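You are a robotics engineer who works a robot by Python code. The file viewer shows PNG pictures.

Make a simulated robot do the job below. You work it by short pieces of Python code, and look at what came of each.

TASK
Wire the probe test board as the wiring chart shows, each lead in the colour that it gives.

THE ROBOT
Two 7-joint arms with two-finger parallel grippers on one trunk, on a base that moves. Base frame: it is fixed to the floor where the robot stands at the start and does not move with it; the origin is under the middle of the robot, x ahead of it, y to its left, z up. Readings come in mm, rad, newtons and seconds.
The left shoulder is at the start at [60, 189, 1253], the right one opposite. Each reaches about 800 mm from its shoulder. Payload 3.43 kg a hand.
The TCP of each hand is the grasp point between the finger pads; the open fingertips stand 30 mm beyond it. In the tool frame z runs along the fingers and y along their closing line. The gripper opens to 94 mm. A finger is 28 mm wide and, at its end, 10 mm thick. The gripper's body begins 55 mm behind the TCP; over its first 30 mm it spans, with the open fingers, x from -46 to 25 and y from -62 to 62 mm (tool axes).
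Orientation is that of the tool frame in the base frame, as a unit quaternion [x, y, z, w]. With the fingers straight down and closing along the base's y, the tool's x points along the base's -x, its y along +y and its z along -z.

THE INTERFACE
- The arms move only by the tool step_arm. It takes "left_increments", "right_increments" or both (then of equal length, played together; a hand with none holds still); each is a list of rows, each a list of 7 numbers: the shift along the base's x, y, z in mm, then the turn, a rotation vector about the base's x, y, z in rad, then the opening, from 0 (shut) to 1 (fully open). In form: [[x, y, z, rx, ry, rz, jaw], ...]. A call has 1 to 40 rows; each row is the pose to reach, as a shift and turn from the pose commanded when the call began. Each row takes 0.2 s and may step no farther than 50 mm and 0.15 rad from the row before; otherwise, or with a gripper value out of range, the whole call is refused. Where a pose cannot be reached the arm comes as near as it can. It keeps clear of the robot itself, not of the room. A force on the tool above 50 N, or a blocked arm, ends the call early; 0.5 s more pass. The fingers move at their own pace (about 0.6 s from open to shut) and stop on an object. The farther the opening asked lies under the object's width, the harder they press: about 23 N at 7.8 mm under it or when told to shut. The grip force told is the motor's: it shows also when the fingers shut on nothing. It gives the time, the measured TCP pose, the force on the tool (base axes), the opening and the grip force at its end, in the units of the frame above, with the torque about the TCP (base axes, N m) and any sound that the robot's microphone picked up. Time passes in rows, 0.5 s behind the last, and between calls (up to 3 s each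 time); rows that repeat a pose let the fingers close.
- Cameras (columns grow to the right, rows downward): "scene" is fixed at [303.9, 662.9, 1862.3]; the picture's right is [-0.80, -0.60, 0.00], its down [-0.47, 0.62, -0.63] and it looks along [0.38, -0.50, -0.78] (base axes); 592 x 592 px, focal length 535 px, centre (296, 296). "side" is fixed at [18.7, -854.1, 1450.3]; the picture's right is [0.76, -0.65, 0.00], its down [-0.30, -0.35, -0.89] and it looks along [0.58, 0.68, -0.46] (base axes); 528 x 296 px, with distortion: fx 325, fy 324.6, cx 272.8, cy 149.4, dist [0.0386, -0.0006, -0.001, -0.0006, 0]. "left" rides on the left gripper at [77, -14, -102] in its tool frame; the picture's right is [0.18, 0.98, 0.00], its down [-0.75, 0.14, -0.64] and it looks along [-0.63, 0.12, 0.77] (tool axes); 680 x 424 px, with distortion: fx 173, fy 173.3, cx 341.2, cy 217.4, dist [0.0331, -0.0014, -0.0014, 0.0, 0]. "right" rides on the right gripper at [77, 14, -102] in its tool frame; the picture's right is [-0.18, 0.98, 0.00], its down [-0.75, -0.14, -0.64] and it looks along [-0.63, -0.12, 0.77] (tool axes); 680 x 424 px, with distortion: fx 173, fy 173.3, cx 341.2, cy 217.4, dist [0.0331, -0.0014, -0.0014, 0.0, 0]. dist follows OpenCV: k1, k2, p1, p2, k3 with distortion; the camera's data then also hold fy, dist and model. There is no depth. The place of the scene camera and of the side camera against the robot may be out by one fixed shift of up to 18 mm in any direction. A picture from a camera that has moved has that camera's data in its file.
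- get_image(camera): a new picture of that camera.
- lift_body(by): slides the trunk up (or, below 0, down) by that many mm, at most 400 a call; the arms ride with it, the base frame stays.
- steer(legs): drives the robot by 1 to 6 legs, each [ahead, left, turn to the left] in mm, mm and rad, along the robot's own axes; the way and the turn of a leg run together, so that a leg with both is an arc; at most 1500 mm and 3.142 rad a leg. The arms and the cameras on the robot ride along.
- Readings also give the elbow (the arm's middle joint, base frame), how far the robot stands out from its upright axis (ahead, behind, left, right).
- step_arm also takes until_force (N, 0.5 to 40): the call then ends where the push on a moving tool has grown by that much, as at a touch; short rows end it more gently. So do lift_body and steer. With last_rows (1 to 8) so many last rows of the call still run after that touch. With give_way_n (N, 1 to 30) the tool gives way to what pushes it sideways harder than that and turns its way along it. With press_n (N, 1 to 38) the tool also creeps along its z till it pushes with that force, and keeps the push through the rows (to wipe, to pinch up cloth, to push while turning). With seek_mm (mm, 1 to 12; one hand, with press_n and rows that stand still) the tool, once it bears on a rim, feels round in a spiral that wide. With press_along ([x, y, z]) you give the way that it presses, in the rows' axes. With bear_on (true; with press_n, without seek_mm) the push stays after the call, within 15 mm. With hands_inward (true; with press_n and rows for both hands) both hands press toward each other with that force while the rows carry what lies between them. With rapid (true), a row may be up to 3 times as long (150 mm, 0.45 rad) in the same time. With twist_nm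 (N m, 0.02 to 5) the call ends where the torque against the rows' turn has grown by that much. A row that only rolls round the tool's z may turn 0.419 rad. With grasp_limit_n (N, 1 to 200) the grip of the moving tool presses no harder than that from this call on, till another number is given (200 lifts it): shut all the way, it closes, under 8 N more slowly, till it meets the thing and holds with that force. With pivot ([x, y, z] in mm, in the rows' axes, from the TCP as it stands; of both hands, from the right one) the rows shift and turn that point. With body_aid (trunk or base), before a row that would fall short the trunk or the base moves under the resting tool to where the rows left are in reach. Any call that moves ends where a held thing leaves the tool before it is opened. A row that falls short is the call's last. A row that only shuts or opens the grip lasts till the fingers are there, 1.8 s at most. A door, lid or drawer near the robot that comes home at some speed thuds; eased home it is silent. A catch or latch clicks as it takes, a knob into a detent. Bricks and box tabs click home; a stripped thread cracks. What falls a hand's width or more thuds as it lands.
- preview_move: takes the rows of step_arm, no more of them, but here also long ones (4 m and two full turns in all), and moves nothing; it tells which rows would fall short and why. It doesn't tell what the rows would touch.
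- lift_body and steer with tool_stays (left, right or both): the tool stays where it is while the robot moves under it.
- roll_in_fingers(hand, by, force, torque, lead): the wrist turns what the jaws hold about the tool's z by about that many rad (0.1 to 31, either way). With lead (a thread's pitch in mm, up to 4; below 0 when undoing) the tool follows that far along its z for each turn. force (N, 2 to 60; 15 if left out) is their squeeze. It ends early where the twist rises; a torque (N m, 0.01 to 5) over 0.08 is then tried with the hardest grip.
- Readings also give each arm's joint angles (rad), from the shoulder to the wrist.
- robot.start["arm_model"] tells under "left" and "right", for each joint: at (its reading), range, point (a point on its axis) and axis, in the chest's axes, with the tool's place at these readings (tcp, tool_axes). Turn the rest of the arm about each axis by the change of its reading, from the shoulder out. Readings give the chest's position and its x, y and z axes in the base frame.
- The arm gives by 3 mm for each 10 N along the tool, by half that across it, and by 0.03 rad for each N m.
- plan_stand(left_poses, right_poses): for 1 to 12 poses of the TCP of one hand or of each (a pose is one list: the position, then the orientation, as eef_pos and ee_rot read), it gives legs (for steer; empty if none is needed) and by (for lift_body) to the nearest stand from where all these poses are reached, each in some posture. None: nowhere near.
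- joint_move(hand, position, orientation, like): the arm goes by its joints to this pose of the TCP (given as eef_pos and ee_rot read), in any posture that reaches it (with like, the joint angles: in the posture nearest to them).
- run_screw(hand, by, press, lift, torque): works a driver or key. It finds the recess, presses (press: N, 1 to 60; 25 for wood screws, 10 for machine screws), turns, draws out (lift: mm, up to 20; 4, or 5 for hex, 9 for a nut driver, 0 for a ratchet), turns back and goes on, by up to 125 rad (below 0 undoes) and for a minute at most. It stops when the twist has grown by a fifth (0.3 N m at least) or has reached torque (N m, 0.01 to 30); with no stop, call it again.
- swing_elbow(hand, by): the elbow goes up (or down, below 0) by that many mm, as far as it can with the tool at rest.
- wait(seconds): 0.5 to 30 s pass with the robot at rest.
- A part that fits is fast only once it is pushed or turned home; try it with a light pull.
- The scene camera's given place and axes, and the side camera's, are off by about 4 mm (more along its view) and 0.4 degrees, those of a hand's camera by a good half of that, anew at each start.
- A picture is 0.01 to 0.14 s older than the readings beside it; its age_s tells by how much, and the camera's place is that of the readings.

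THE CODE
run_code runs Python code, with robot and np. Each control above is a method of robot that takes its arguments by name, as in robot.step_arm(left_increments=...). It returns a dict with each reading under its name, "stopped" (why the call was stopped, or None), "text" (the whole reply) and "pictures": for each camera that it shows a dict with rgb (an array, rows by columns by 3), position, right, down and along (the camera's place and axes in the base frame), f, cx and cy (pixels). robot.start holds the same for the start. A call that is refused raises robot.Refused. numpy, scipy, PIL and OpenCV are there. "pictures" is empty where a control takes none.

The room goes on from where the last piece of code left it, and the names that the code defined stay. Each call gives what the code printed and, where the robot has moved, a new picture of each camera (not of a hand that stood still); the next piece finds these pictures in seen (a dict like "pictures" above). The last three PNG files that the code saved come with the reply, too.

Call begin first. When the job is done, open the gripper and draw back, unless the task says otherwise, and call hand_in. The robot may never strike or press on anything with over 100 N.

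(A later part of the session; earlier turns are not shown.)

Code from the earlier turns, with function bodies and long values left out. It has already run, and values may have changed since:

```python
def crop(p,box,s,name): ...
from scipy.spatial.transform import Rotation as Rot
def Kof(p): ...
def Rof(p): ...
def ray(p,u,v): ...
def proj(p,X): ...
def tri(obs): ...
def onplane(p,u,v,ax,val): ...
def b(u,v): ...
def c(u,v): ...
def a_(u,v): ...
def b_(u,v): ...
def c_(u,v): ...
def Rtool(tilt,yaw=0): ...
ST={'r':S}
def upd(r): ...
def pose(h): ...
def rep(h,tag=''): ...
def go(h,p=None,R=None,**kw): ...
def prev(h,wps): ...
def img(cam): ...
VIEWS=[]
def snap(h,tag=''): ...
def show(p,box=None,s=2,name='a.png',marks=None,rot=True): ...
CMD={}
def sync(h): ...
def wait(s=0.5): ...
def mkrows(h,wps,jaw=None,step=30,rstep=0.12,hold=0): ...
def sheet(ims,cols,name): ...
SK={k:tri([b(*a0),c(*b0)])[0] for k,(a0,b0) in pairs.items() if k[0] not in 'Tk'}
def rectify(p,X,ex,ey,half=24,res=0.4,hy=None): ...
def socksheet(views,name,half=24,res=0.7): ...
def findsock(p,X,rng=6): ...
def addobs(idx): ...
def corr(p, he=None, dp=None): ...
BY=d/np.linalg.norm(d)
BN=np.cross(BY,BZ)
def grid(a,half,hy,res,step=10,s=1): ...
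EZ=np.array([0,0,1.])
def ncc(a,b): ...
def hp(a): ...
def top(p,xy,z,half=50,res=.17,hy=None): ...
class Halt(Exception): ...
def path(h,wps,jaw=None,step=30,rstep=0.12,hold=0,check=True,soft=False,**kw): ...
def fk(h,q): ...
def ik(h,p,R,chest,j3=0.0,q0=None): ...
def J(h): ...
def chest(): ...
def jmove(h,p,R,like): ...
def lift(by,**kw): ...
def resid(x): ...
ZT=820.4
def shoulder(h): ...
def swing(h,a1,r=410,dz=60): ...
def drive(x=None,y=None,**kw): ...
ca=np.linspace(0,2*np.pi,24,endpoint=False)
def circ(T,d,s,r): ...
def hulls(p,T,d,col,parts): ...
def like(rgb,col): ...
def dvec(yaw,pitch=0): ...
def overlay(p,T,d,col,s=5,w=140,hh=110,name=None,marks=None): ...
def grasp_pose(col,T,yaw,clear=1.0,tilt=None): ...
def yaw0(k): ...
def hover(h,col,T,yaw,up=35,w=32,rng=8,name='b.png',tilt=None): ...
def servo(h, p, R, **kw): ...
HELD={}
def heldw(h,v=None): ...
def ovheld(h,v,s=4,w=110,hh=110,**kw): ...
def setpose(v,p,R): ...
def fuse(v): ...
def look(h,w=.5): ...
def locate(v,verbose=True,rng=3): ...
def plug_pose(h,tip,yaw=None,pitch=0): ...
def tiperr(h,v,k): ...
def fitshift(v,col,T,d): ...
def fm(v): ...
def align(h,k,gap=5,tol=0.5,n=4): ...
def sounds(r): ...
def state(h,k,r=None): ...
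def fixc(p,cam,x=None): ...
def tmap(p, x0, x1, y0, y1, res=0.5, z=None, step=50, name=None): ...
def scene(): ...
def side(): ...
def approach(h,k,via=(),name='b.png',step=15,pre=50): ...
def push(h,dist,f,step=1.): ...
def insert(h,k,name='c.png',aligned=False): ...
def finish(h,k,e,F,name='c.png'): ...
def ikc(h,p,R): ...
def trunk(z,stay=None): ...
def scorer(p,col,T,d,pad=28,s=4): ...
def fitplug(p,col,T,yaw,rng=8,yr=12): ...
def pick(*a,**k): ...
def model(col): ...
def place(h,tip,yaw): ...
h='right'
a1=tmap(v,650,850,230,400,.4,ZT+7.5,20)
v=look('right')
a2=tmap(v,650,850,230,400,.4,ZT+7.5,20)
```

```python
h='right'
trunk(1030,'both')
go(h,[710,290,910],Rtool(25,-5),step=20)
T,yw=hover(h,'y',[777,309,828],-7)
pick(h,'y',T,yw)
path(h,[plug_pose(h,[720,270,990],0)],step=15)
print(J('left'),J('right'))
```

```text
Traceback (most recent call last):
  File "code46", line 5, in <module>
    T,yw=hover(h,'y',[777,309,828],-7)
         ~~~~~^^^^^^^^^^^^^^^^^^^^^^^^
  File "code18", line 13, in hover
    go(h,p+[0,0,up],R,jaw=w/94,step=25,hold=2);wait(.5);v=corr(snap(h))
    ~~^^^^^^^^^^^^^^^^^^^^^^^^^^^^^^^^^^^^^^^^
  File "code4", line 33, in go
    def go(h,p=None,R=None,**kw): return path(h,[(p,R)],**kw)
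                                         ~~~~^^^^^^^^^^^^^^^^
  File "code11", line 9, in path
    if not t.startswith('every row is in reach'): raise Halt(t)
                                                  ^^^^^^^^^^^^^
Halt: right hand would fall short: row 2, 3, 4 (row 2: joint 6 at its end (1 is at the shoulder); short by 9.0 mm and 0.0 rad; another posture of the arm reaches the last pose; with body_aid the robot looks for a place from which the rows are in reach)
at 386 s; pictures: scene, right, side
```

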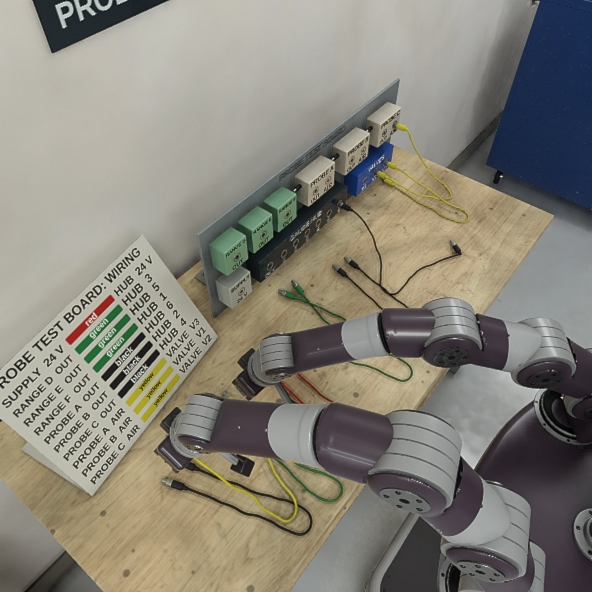

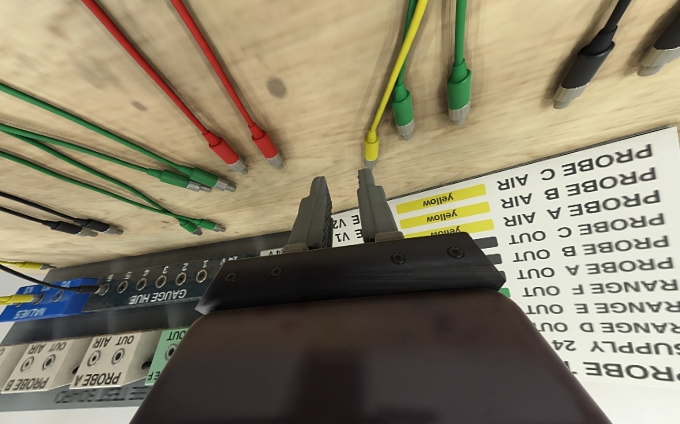

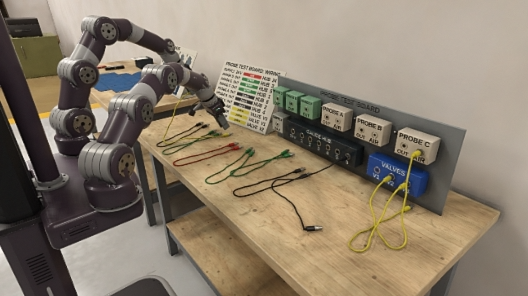

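```python
drive(x=140,y=340,tool_stays='both');print(J('left'),J('right'))
T,yw=hover(h,'y',[777,309,828],-7,name=None)
pick(h,'y',T,yw)
path(h,[plug_pose(h,[720,270,990],0)],step=15)
print(J('left'),J('right'))
```

```text
base [137.1, 339.8, -0.006]
[-0.1   0.25  0.16  1.68 -0.08  0.61  0.16] [-0.34  0.52  0.32  1.45 -0.39  0.47  0.73]
fit [772.81 315.86 827.9 ] -7.9 0.56 J [-0.37  0.67  0.29  1.3  -0.4   0.52  0.8 ]
fit [774.05 314.87 827.9 ] -8.5 0.56
touch True off [-0.74 -0.46 -0.74] [-0.44, -0.54, 0.52]
width 13.7 13.7 F [0.1, -0.01, 0.16] held [-26.84   0.35  39.85] J [-0.4   0.68  0.3   1.28 -0.45  0.54  0.89]
[-0.1   0.25  0.16  1.68 -0.08  0.61  0.16] [-0.3   0.29  0.24  1.55 -0.2   0.65  0.43]
at 405 s; pictures: scene, right, side, a.png
```

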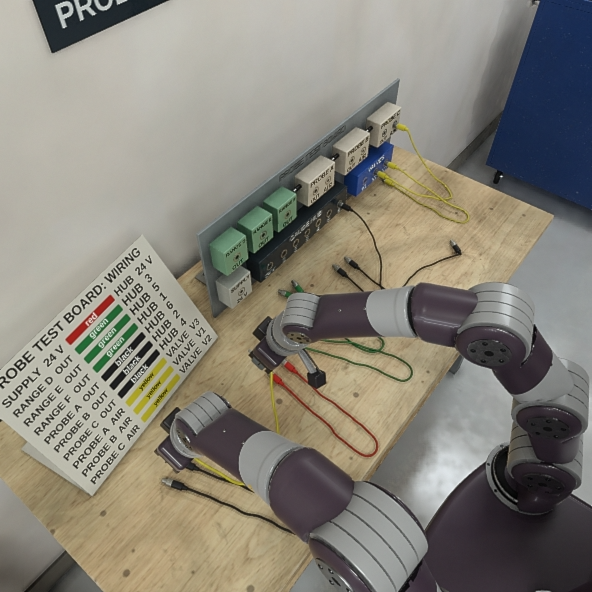

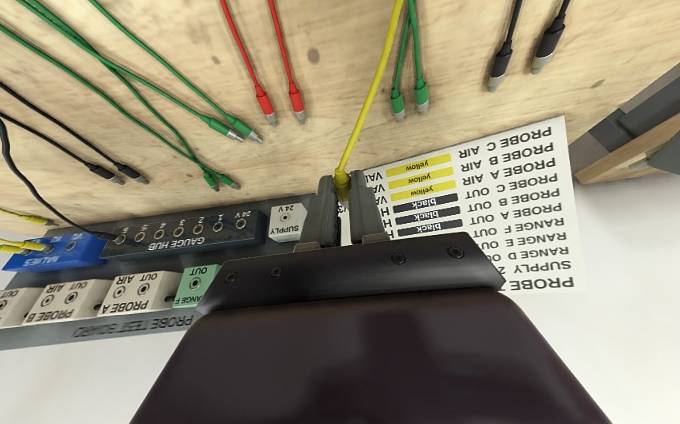

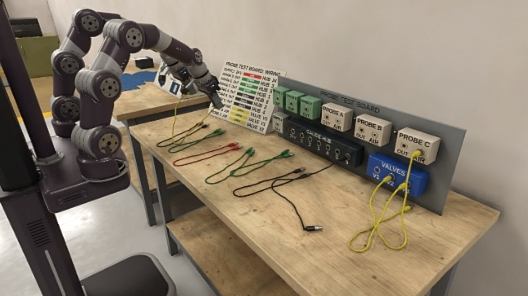

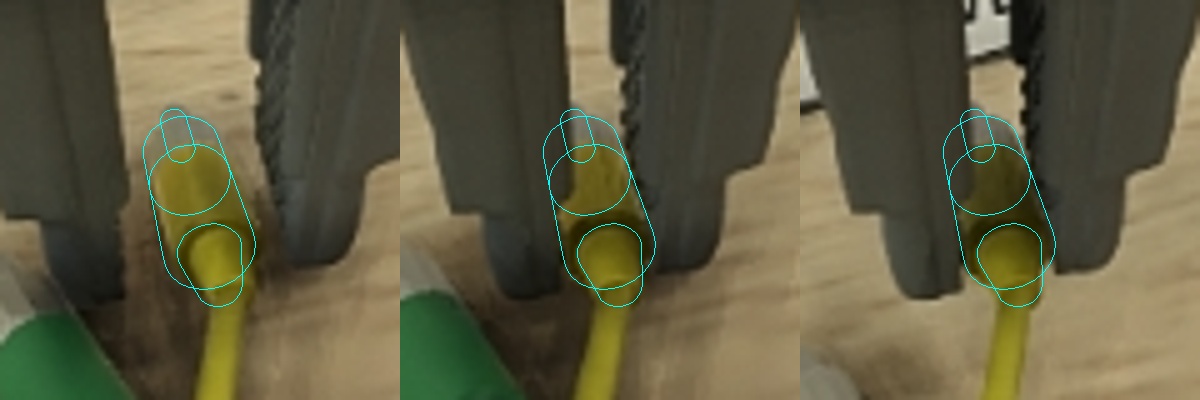

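```python
trunk(1170)
drive(y=-290)
print(heldw('left')[0],heldw('right')[0],ST['r']['left_gripper_width'],ST['r']['right_gripper_width'])
crop(img('side'),(200,40,500,280),3,'a.png')
trunk(1040)
approach('right','V1',[plug_pose('right',[760,-375,940])])
print(prev(h,[plug_pose(h,SK['V1']+BN*30)]))
```

```text
base [142.1, -270.7, 0.002]
[ 714.84 -119.04 1139.06] [ 719.79 -339.19 1128.8 ] 13.3 13.6
locate ['Aa', 'H3', 'H4', 'H5'] [ 0.26  0.01 -0.78] res 0.075
(array([-19.82,   0.43,  -0.52]), array([ 0.16, -0.12])) J [-0.16  0.83  0.14  1.07 -0.12  0.67  0.26] F [-0.15, -0.13, -0.09] w 13.6
every row is in reach
at 420 s; pictures: scene, right, left, side, a.png, b.png
```

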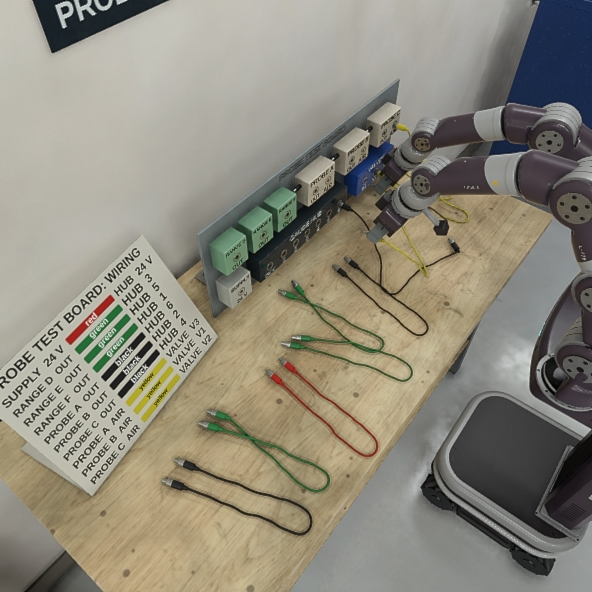

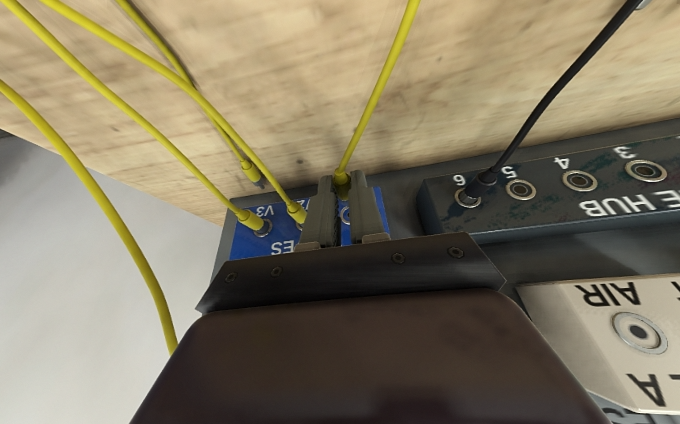

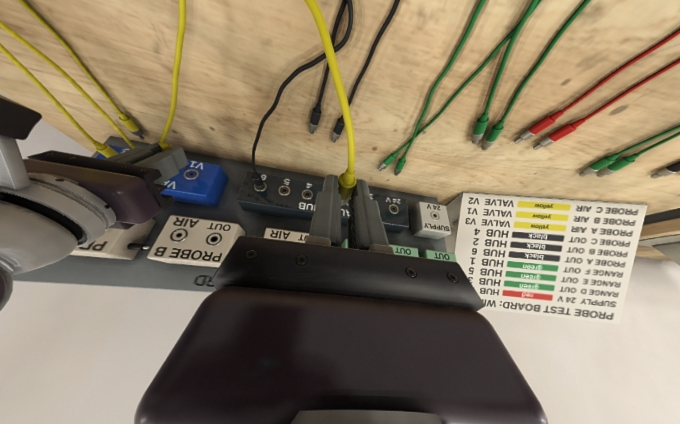

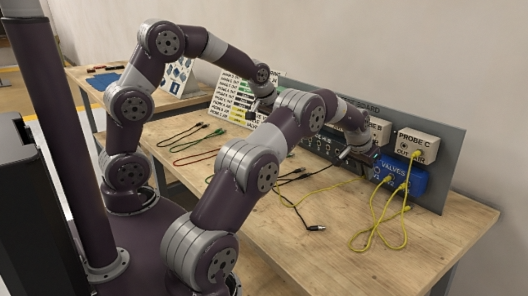

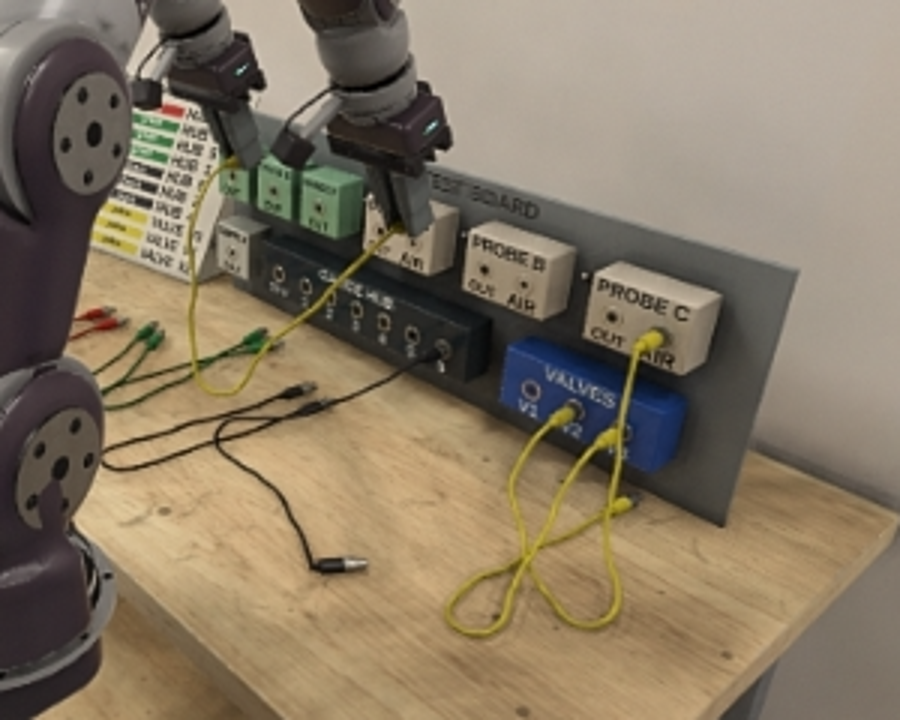

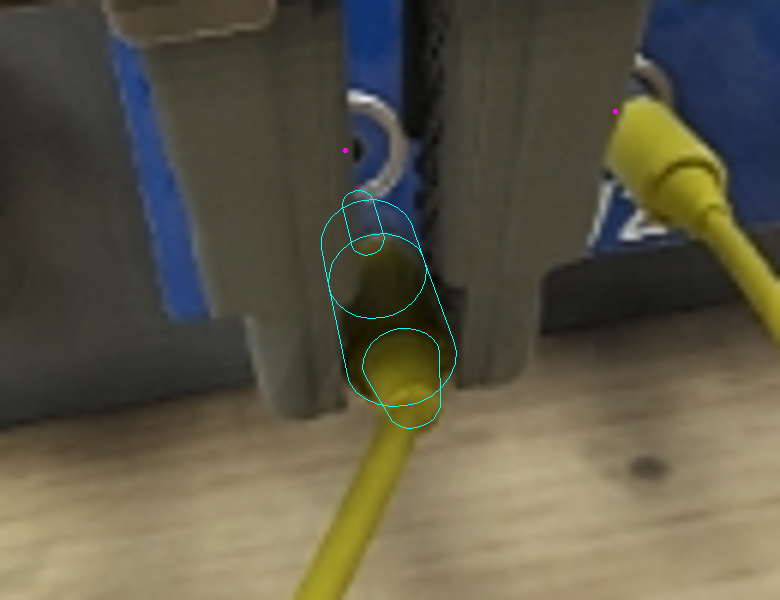

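```python
insert('right','V1',name=None)
path('right',[([700,-390,1040],None),([620,-560,1090],None)],step=25)
drive(y=-400,tool_stays='left');trunk(1170,'left')
print(J('left'),J('right'),pose('right')[0])
approach('left','Ba',[plug_pose('left',[740,-330,1020])])
print(prev('left',[plug_pose('left',SK['Ba']+BN*30)]))
```

```text
err [-19.83   0.44  -0.51] ang [ 0.17 -0.12]
err [-5.78  0.19 -0.44] ang [ 0.14 -0.11]
first [-1.53  0.18 -0.25] [-3.81  0.21  0.39] []
Traceback (most recent call last):
  File "code49", line 2, in <module>
    insert('right','V1',name=None)
    ~~~~~~^^^^^^^^^^^^^^^^^^^^^^^^
  File "code27", line 36, in insert
    ovheld(h,v,s=6,w=130,hh=100,name=name,marks=proj(v,[SK[k] for k in names]));raise Halt('not in the hole')
                                                                                ^^^^^^^^^^^^^^^^^^^^^^^^^^^^^
Halt: not in the hole
at 424 s; pictures: scene, right, side
```

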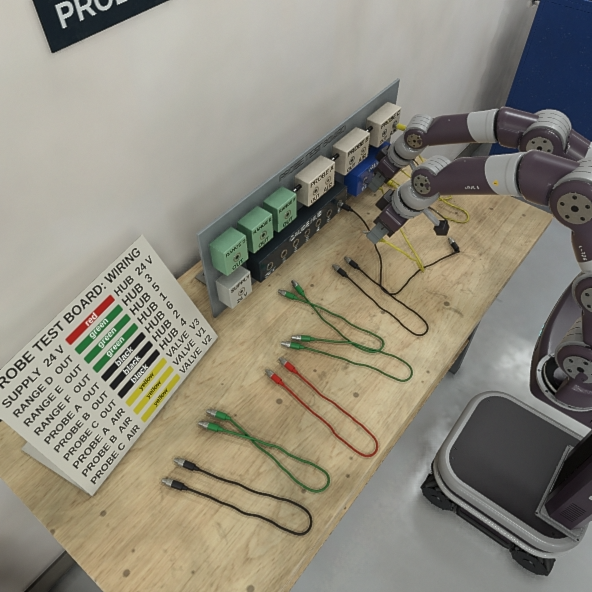

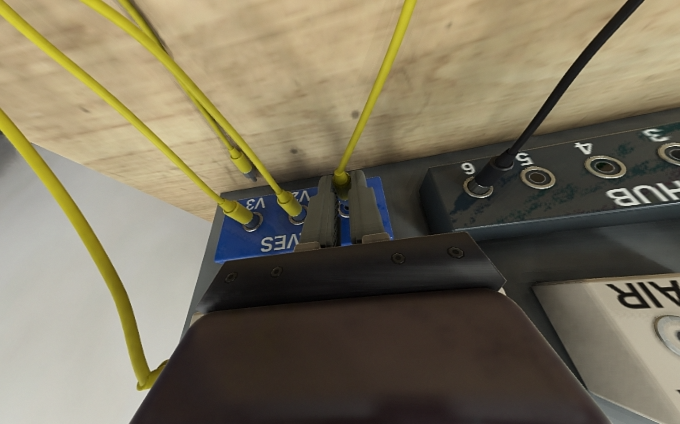

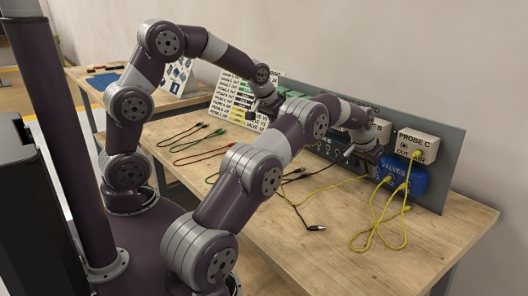

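```python
h='right'
v=locate(look(h,0));print(tiperr(h,v,'V1'),ST['r']['right_ft_torque'])
ring=[SK['V1']+11*(np.cos(a)*BY+np.sin(a)*EZ) for a in ca]
a1=ovheld(h,v,s=10,w=60,hh=70,marks=proj(v,ring+[SK['V1']]))
go(h,CMD[h][0]-BN*12,step=3,hold=2,check=False);v=locate(look(h));print(tiperr(h,v,'V1'))
a2=ovheld(h,v,s=10,w=60,hh=70,marks=proj(v,ring+[SK['V1']]))
sheet([a1,a2],2,'a.png')
sheet([show(x,(318,160,368,220),9,None) for x in (HELD[h]['v'],VIEWS[-2],VIEWS[-1])],3,'b.png')
```

```text
locate ['H4', 'H5'] [-0.37 -0.03  0.04] res 0.075
(array([-1.53,  0.18, -0.25]), array([ 0.1 , -0.24])) [0.03, 0.1, 0.04]
locate ['Aa', 'H3', 'H4', 'H5'] [-0.15 -0.35 -0.39] res 0.1
(array([-13.01,   1.03,  -0.03]), array([ 0.13, -0.1 ]))
at 426 s; pictures: scene, right, side, a.png, b.png
```

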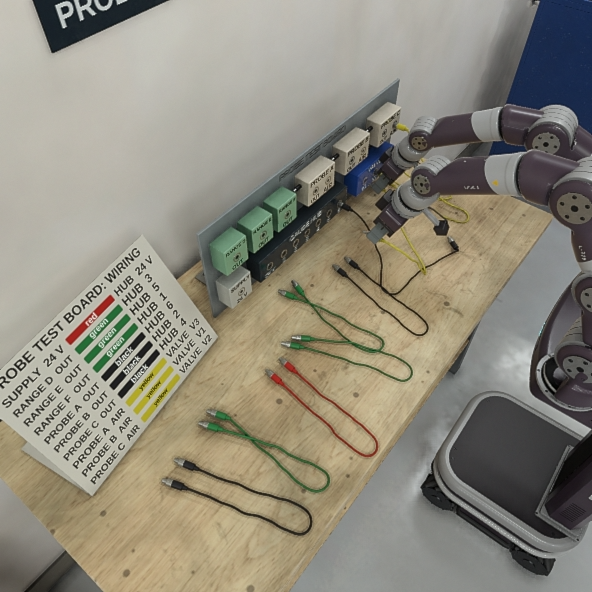

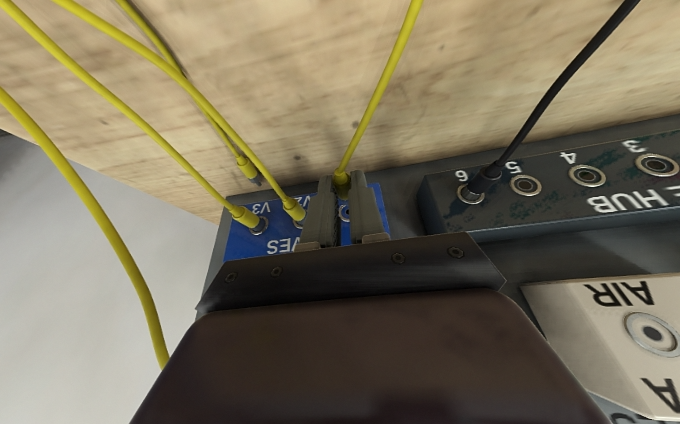

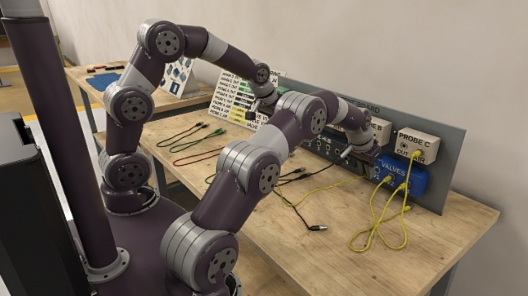

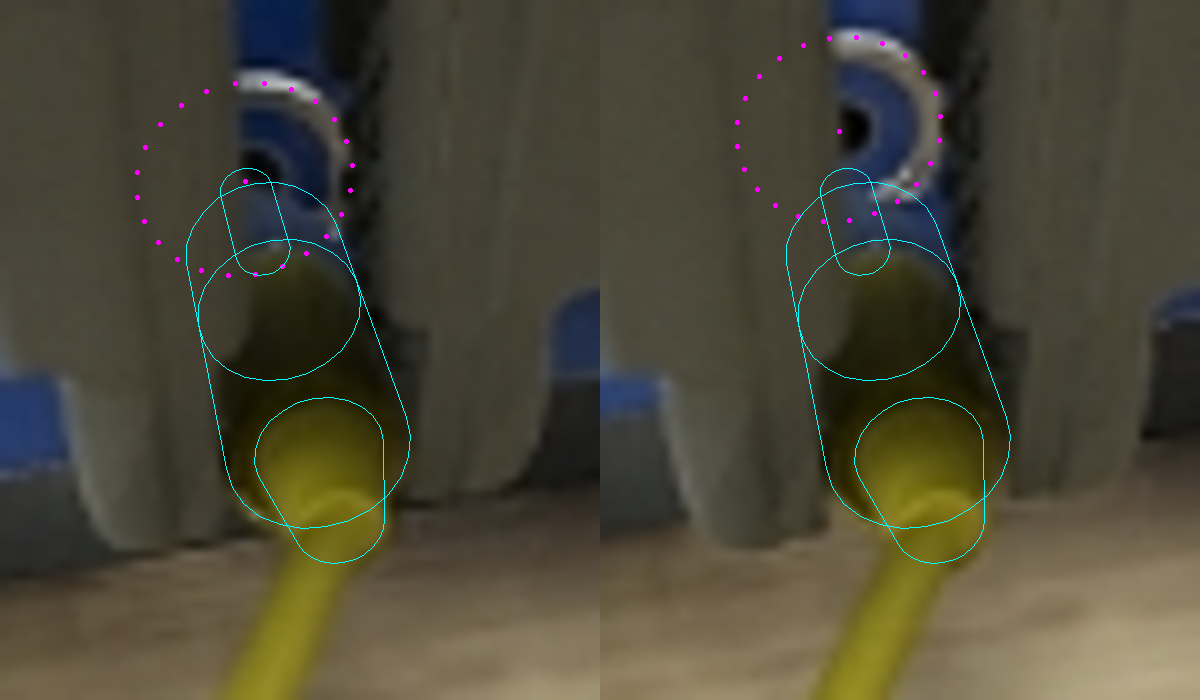

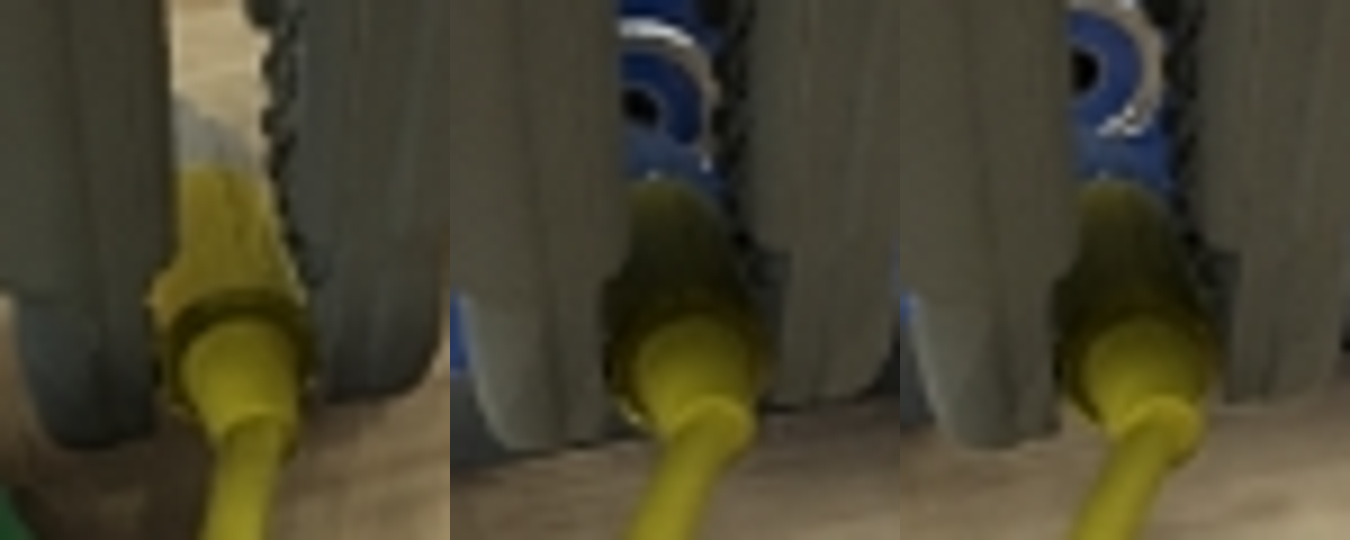

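```python
def repitch(h,deg,piv=41):
    H=HELD[h];C=H['T']-H['d']*piv
    ax=np.array([0,1.,0]);d=Rot.from_rotvec(ax*np.radians(deg)).apply(H['d'])   # positive: nose down
    H['d']=d;H['T']=C+d*piv
print(heldw(h));repitch(h,4.5);print(heldw(h))
go(h,*plug_pose(h,SK['V1']-BN*10),step=5,hold=2)
v,e=align(h,'V1',gap=4,tol=.7)
ovheld(h,v,s=10,w=60,hh=70,marks=proj(v,ring+[SK['V1']]),name='a.png')
```

```text
(array([ 855.09, -379.49,  906.18]), array([ 1.  , -0.03, -0.  ]))
(array([ 854.96, -379.48,  902.96]), array([ 1.  , -0.03, -0.08]))
err [-11.63   1.09  -0.22] ang [ 0.18 -0.24]
err [-4.04  0.17  0.77] ang [0.16 0.1 ]
err [-4.17  0.33 -0.9 ] ang [0.17 0.08]
err [-3.77 -0.25  0.5 ] ang [0.13 0.07]
at 432 s; pictures: scene, right, side, a.png
```

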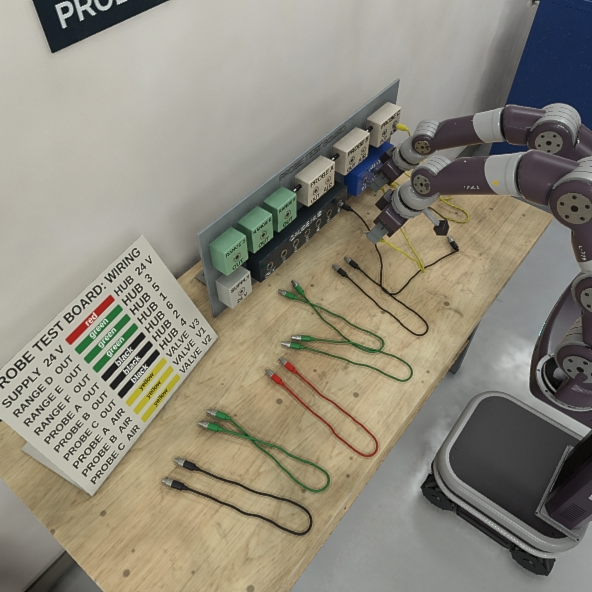

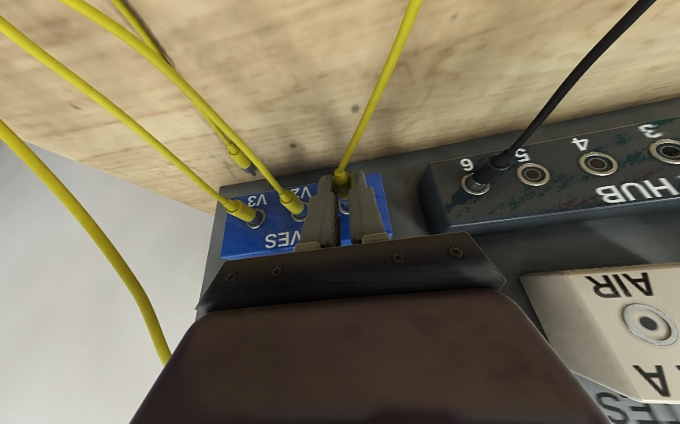

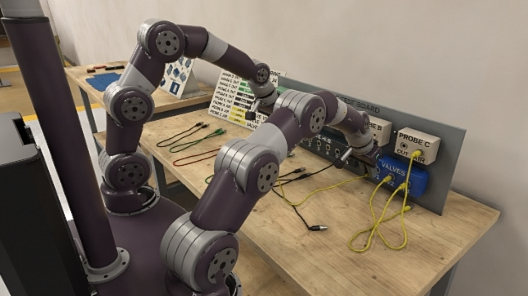

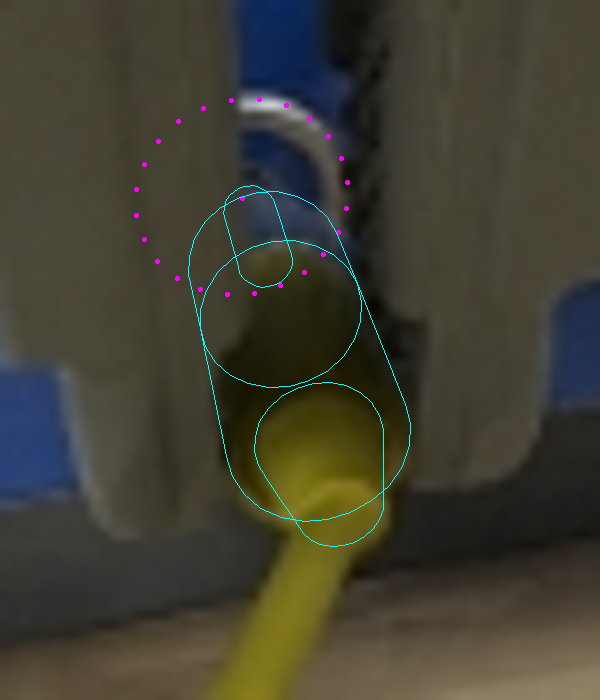

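```python
insert('right','V1',name='c.png',aligned=True)
path('right',[([700,-390,1040],Rtool(25)),([620,-560,1090],None)],step=25)
drive(y=-400,tool_stays='left');trunk(1170,'left')
print(J('left'),J('right'),pose('right')[0])
def cmp(h,name='a.png',s=9):
    box=(318,160,368,220)
    sheet([show(x,box,s,None) for x in (HELD[h]['v'],VIEWS[-1])],2,name)
approach('left','Ba',[plug_pose('left',[740,-330,1020])]);cmp('left')
print(prev('left',[plug_pose('left',SK['Ba']+BN*30)]))
```

```text
first [ 7.88 -0.07  0.71] [-1.01  0.94 -0.6 ] []
home [13.62 -0.49  0.79] [-8.28  0.32  1.36] ['heard: snap'] True
pull [13.   -0.86  0.85] [ 2.78  0.92 -0.34] []
again [12.68 -0.95  0.83] [-2.24  1.45  0.31] []
released V1 []
base [140.8, -402.7, -0.008]
[ 0.24  0.41  0.35  1.7   0.35  0.28 -0.55] [ 0.28  0.08  0.17  1.71  0.17  0.78 -0.39] [ 620.7 -690.2 1218.7]
locate ['E', 'F', 'Ao', 'Aa', 'Co', 'S', 'H24', 'H1', 'H3', 'H4', 'H5'] [-0.77  0.56  0.3 ] res 0.2
(array([-17.93,   1.51,  -1.68]), array([0.3 , 0.14])) J [-0.24  0.94  0.07  1.02 -0.15  0.69  0.33] F [0.13, 0.47, -0.57] w 13.2
left hand would fall short: row 2 (row 2: joint 6 at its end (1 is at the shoulder); short by 4.0 mm and 0.0 rad; the last pose is in reach with the trunk moved by 50.0 mm; with body_aid the robot looks for a place from which the rows are in reach)
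at 465 s; pictures: scene, right, left, side, c.png, b.png, a.png
```

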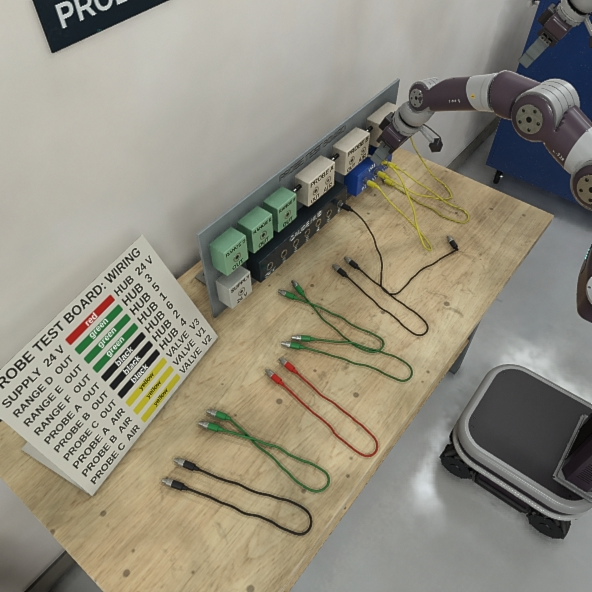

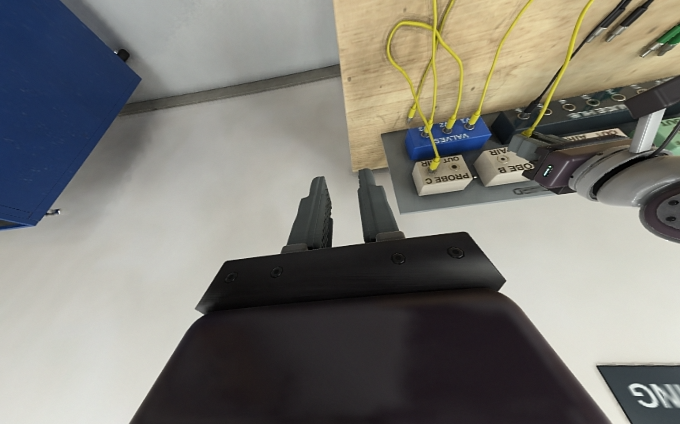

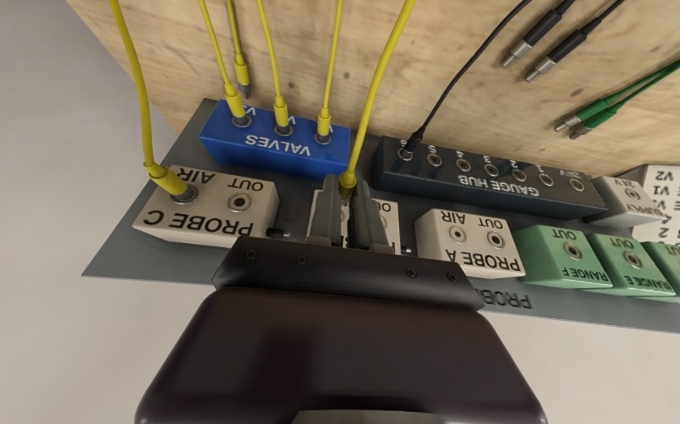

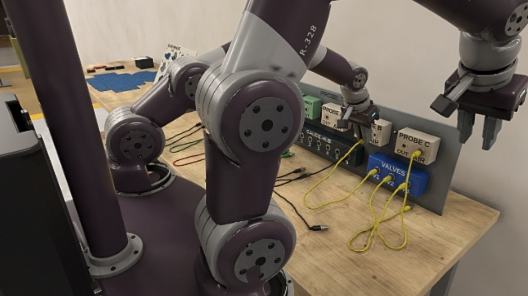

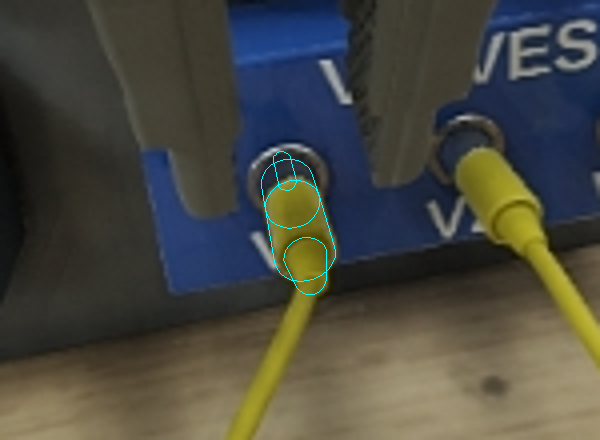

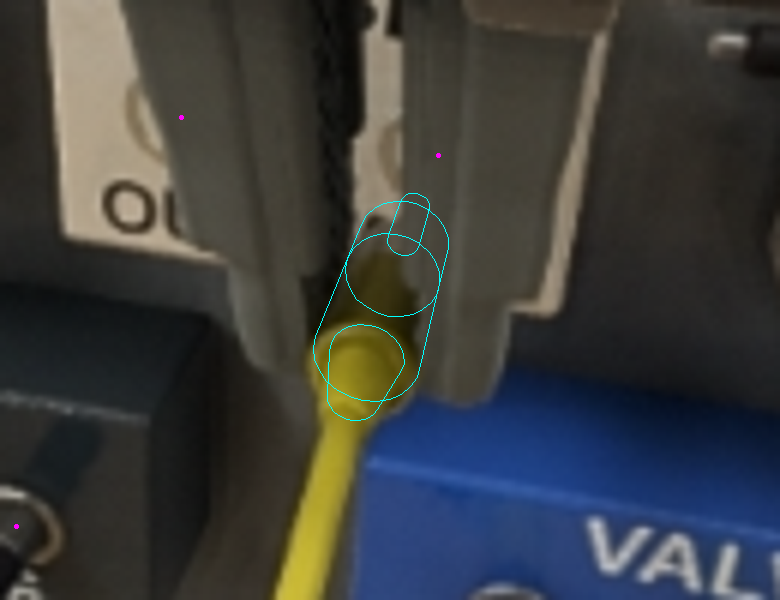

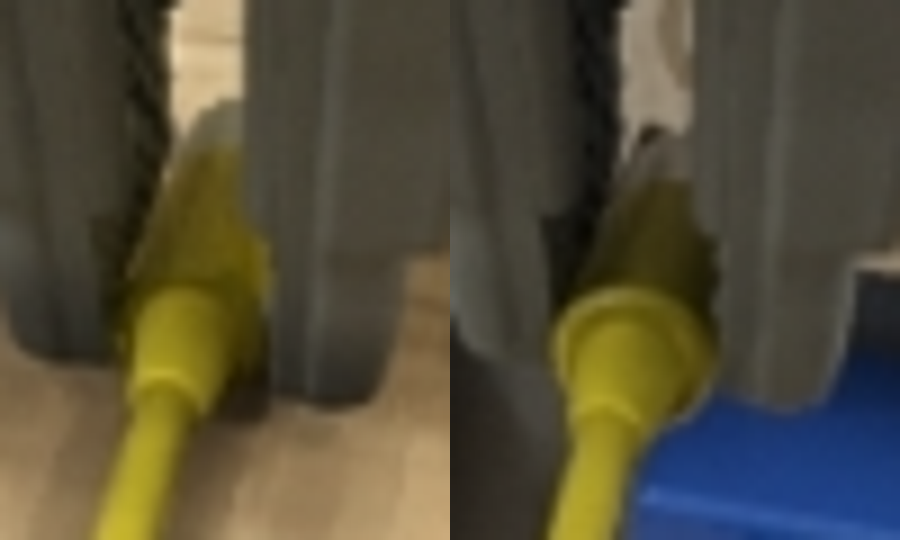

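```python
h='left'
def reshift(h,dz):
    H=HELD[h];n=np.cross(H['d'],[0,1.,0]);n*=np.sign(-n[2]);H['T']=H['T']+n*dz   # positive: up
reshift(h,-2.75);repitch(h,2.9)
trunk(1205,'left')
go(h,*plug_pose(h,SK['Ba']-BN*8),step=6,hold=1)
v,e=align(h,'Ba',gap=4,tol=.8,n=3)
cmp(h)
insert(h,'Ba',name='c.png',aligned=True)
```

```text
err [-8.59  0.38 -0.94] ang [-0.19 -0.1 ]
err [-4.06  0.21  0.2 ] ang [-0.18 -0.13]
first [ 6.8  -0.2  -0.68] [-1.85 -0.2  -0.69] []
home [12.26 -0.22 -0.64] [-8.07  1.53 -1.28] ['heard: snap'] True
pull [12.37 -0.2  -0.65] [ 2.7   0.59 -2.82] []
again [12.33 -0.19 -0.63] [-2.05  3.16 -2.45] []
released Ba []
at 486 s; pictures: scene, right, left, side, a.png, c.png
```

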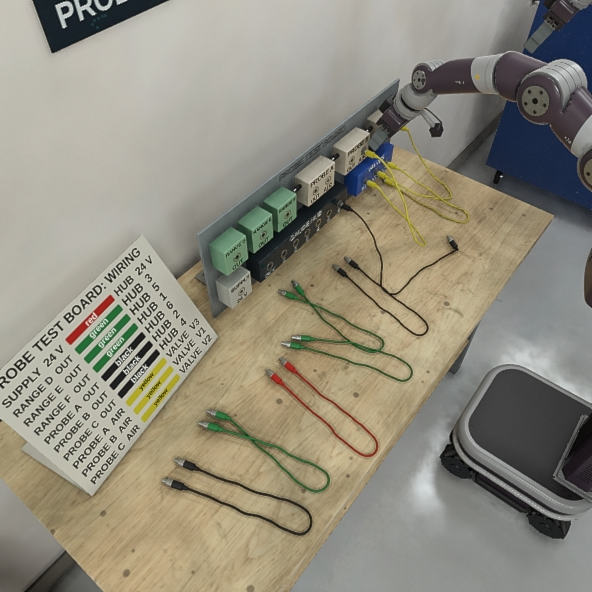

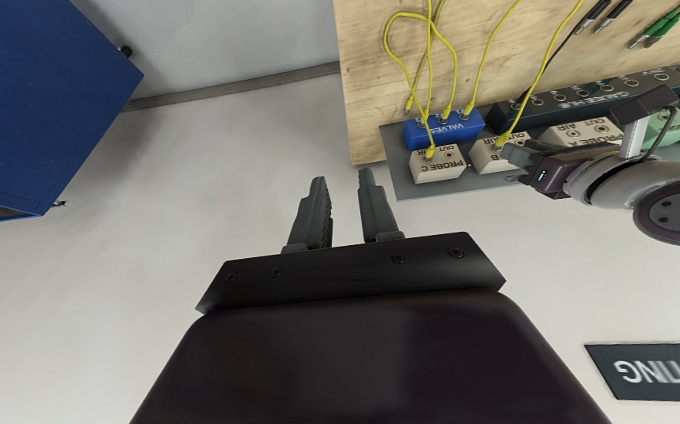

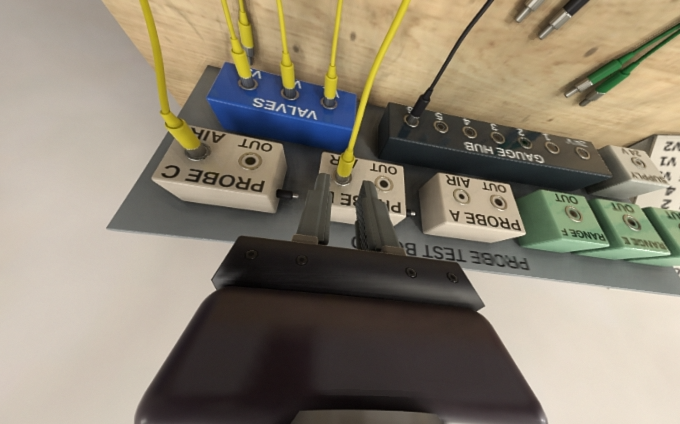

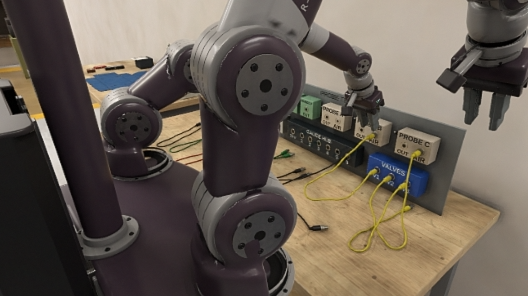

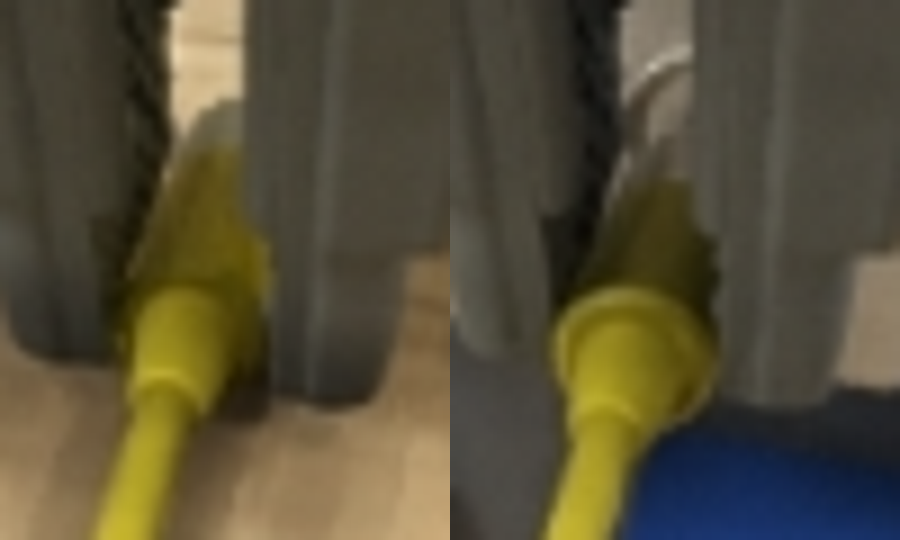

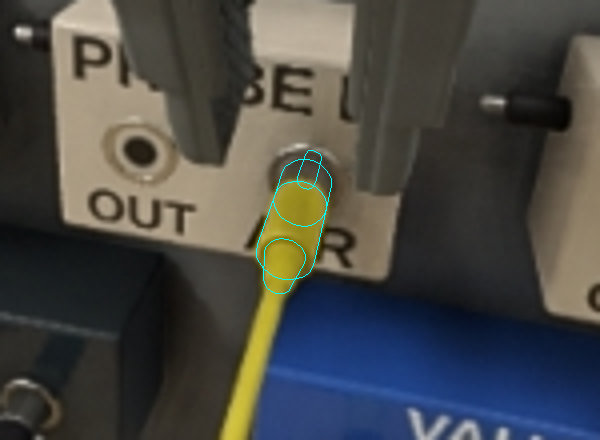

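```python
def home(h,dy=60,dz=60,r=430):
    s=shoulder(h);sg=1 if h=='left' else -1
    return s+[r,sg*dy,dz],Rtool(28,np.degrees(np.arctan2(sg*dy,r)))
path('left',[(CMD['left'][0]+[-60,0,50],Rtool(28)),home('left',150)],step=30)
go('right',*home('right',0,20),step=30)
drive(y=-20);trunk(1020)
swing('left',80,dz=40)
h='right'
go(h,[640,-170,940],Rtool(18,-10),step=25);v=look(h);print(J(h))
tmap(v,560,860,-330,-40,.35,ZT+2.5,20,'a.png')
```

```text
base [136.9, -19.0, 0.003]
[-0.12  0.24  0.35  1.71 -0.17  0.55  0.43]
at 503 s; pictures: scene, right, left, side, a.png
```

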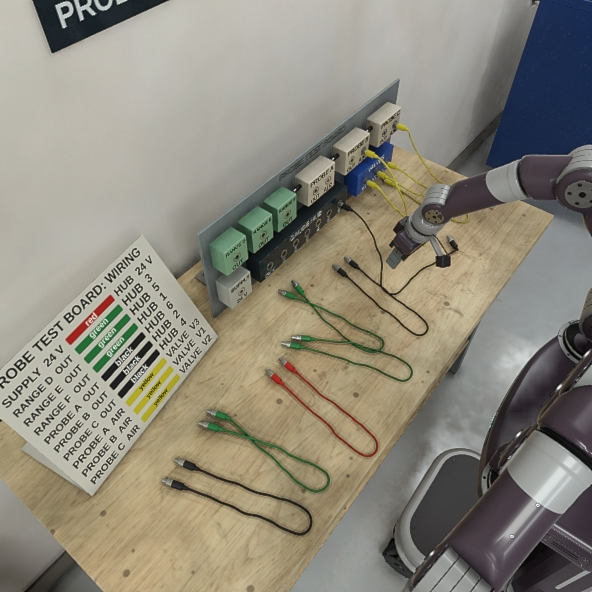

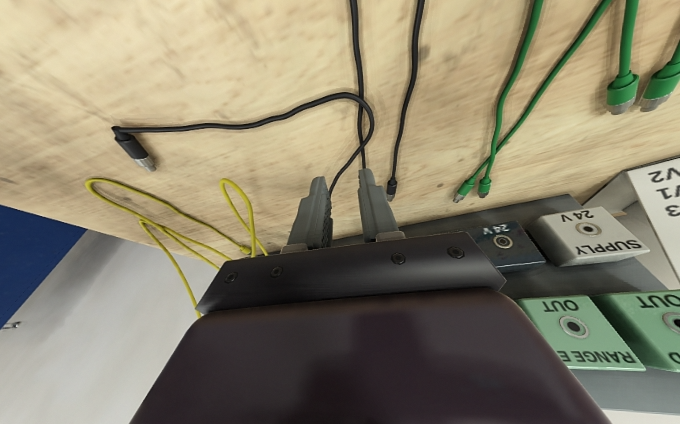

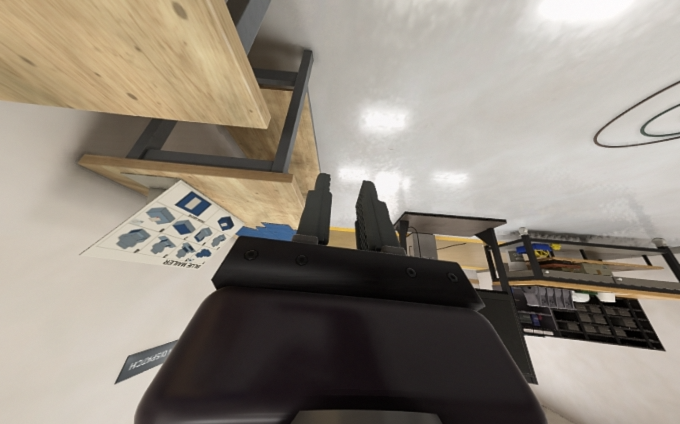

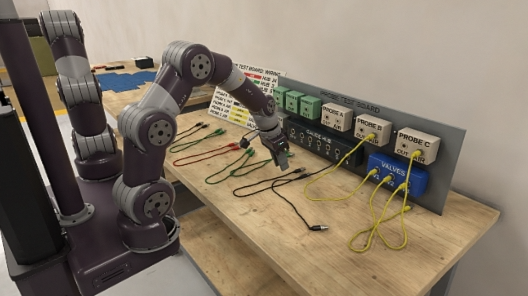

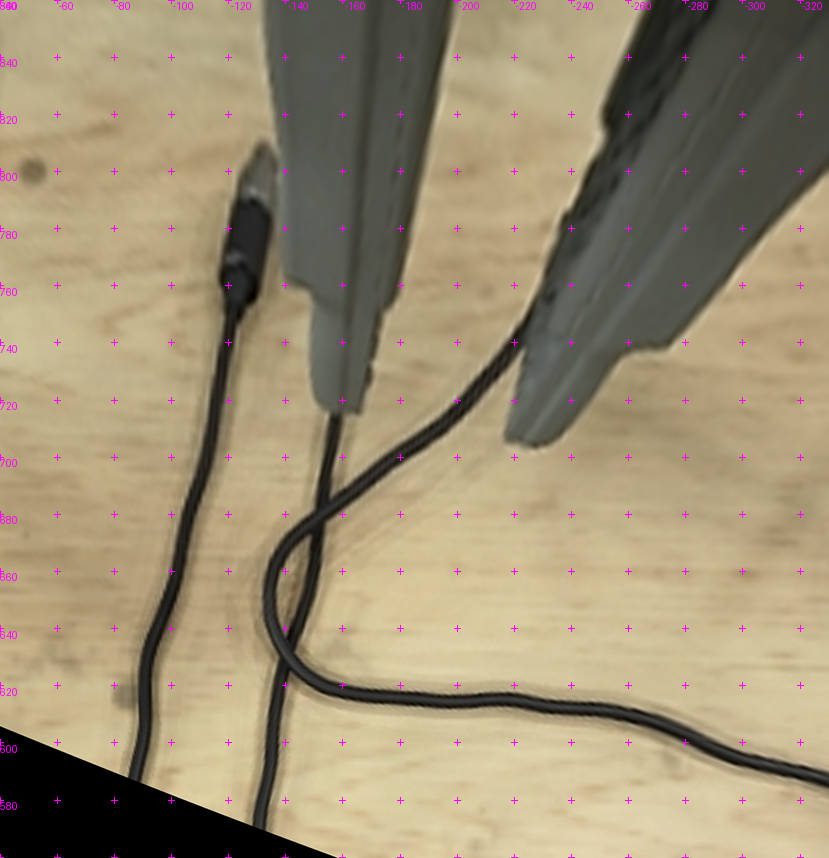

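```python
T,yw=hover(h,'k',[790,-174,828],-13,name=None)
pick(h,'k',T,yw)
path(h,[plug_pose(h,[780,-120,865],-5),plug_pose(h,[760,-70,900],0),plug_pose(h,[740,-80,1000],0)],step=15)
print(J(h))
crop(img('side'),(200,100,440,270),4,'b.png')
```

```text
fit [ 788.01 -174.17  827.9 ] -12.5 0.51 J [-0.12  0.61  0.31  1.33 -0.32  0.49  0.61]
fit [ 787.18 -172.62  827.9 ] -11.5 0.47
touch True off [-0.18  0.66 -0.46] [-0.08, 0.01, 0.28]
width 13.6 13.6 F [0.23, 0.22, -0.54] held [-25.52   0.35  38.92] J [-0.12  0.61  0.32  1.33 -0.3   0.48  0.56]
[-0.28  0.37  0.2   1.39 -0.16  0.78  0.38]
at 518 s; pictures: scene, right, side, a.png, b.png
```

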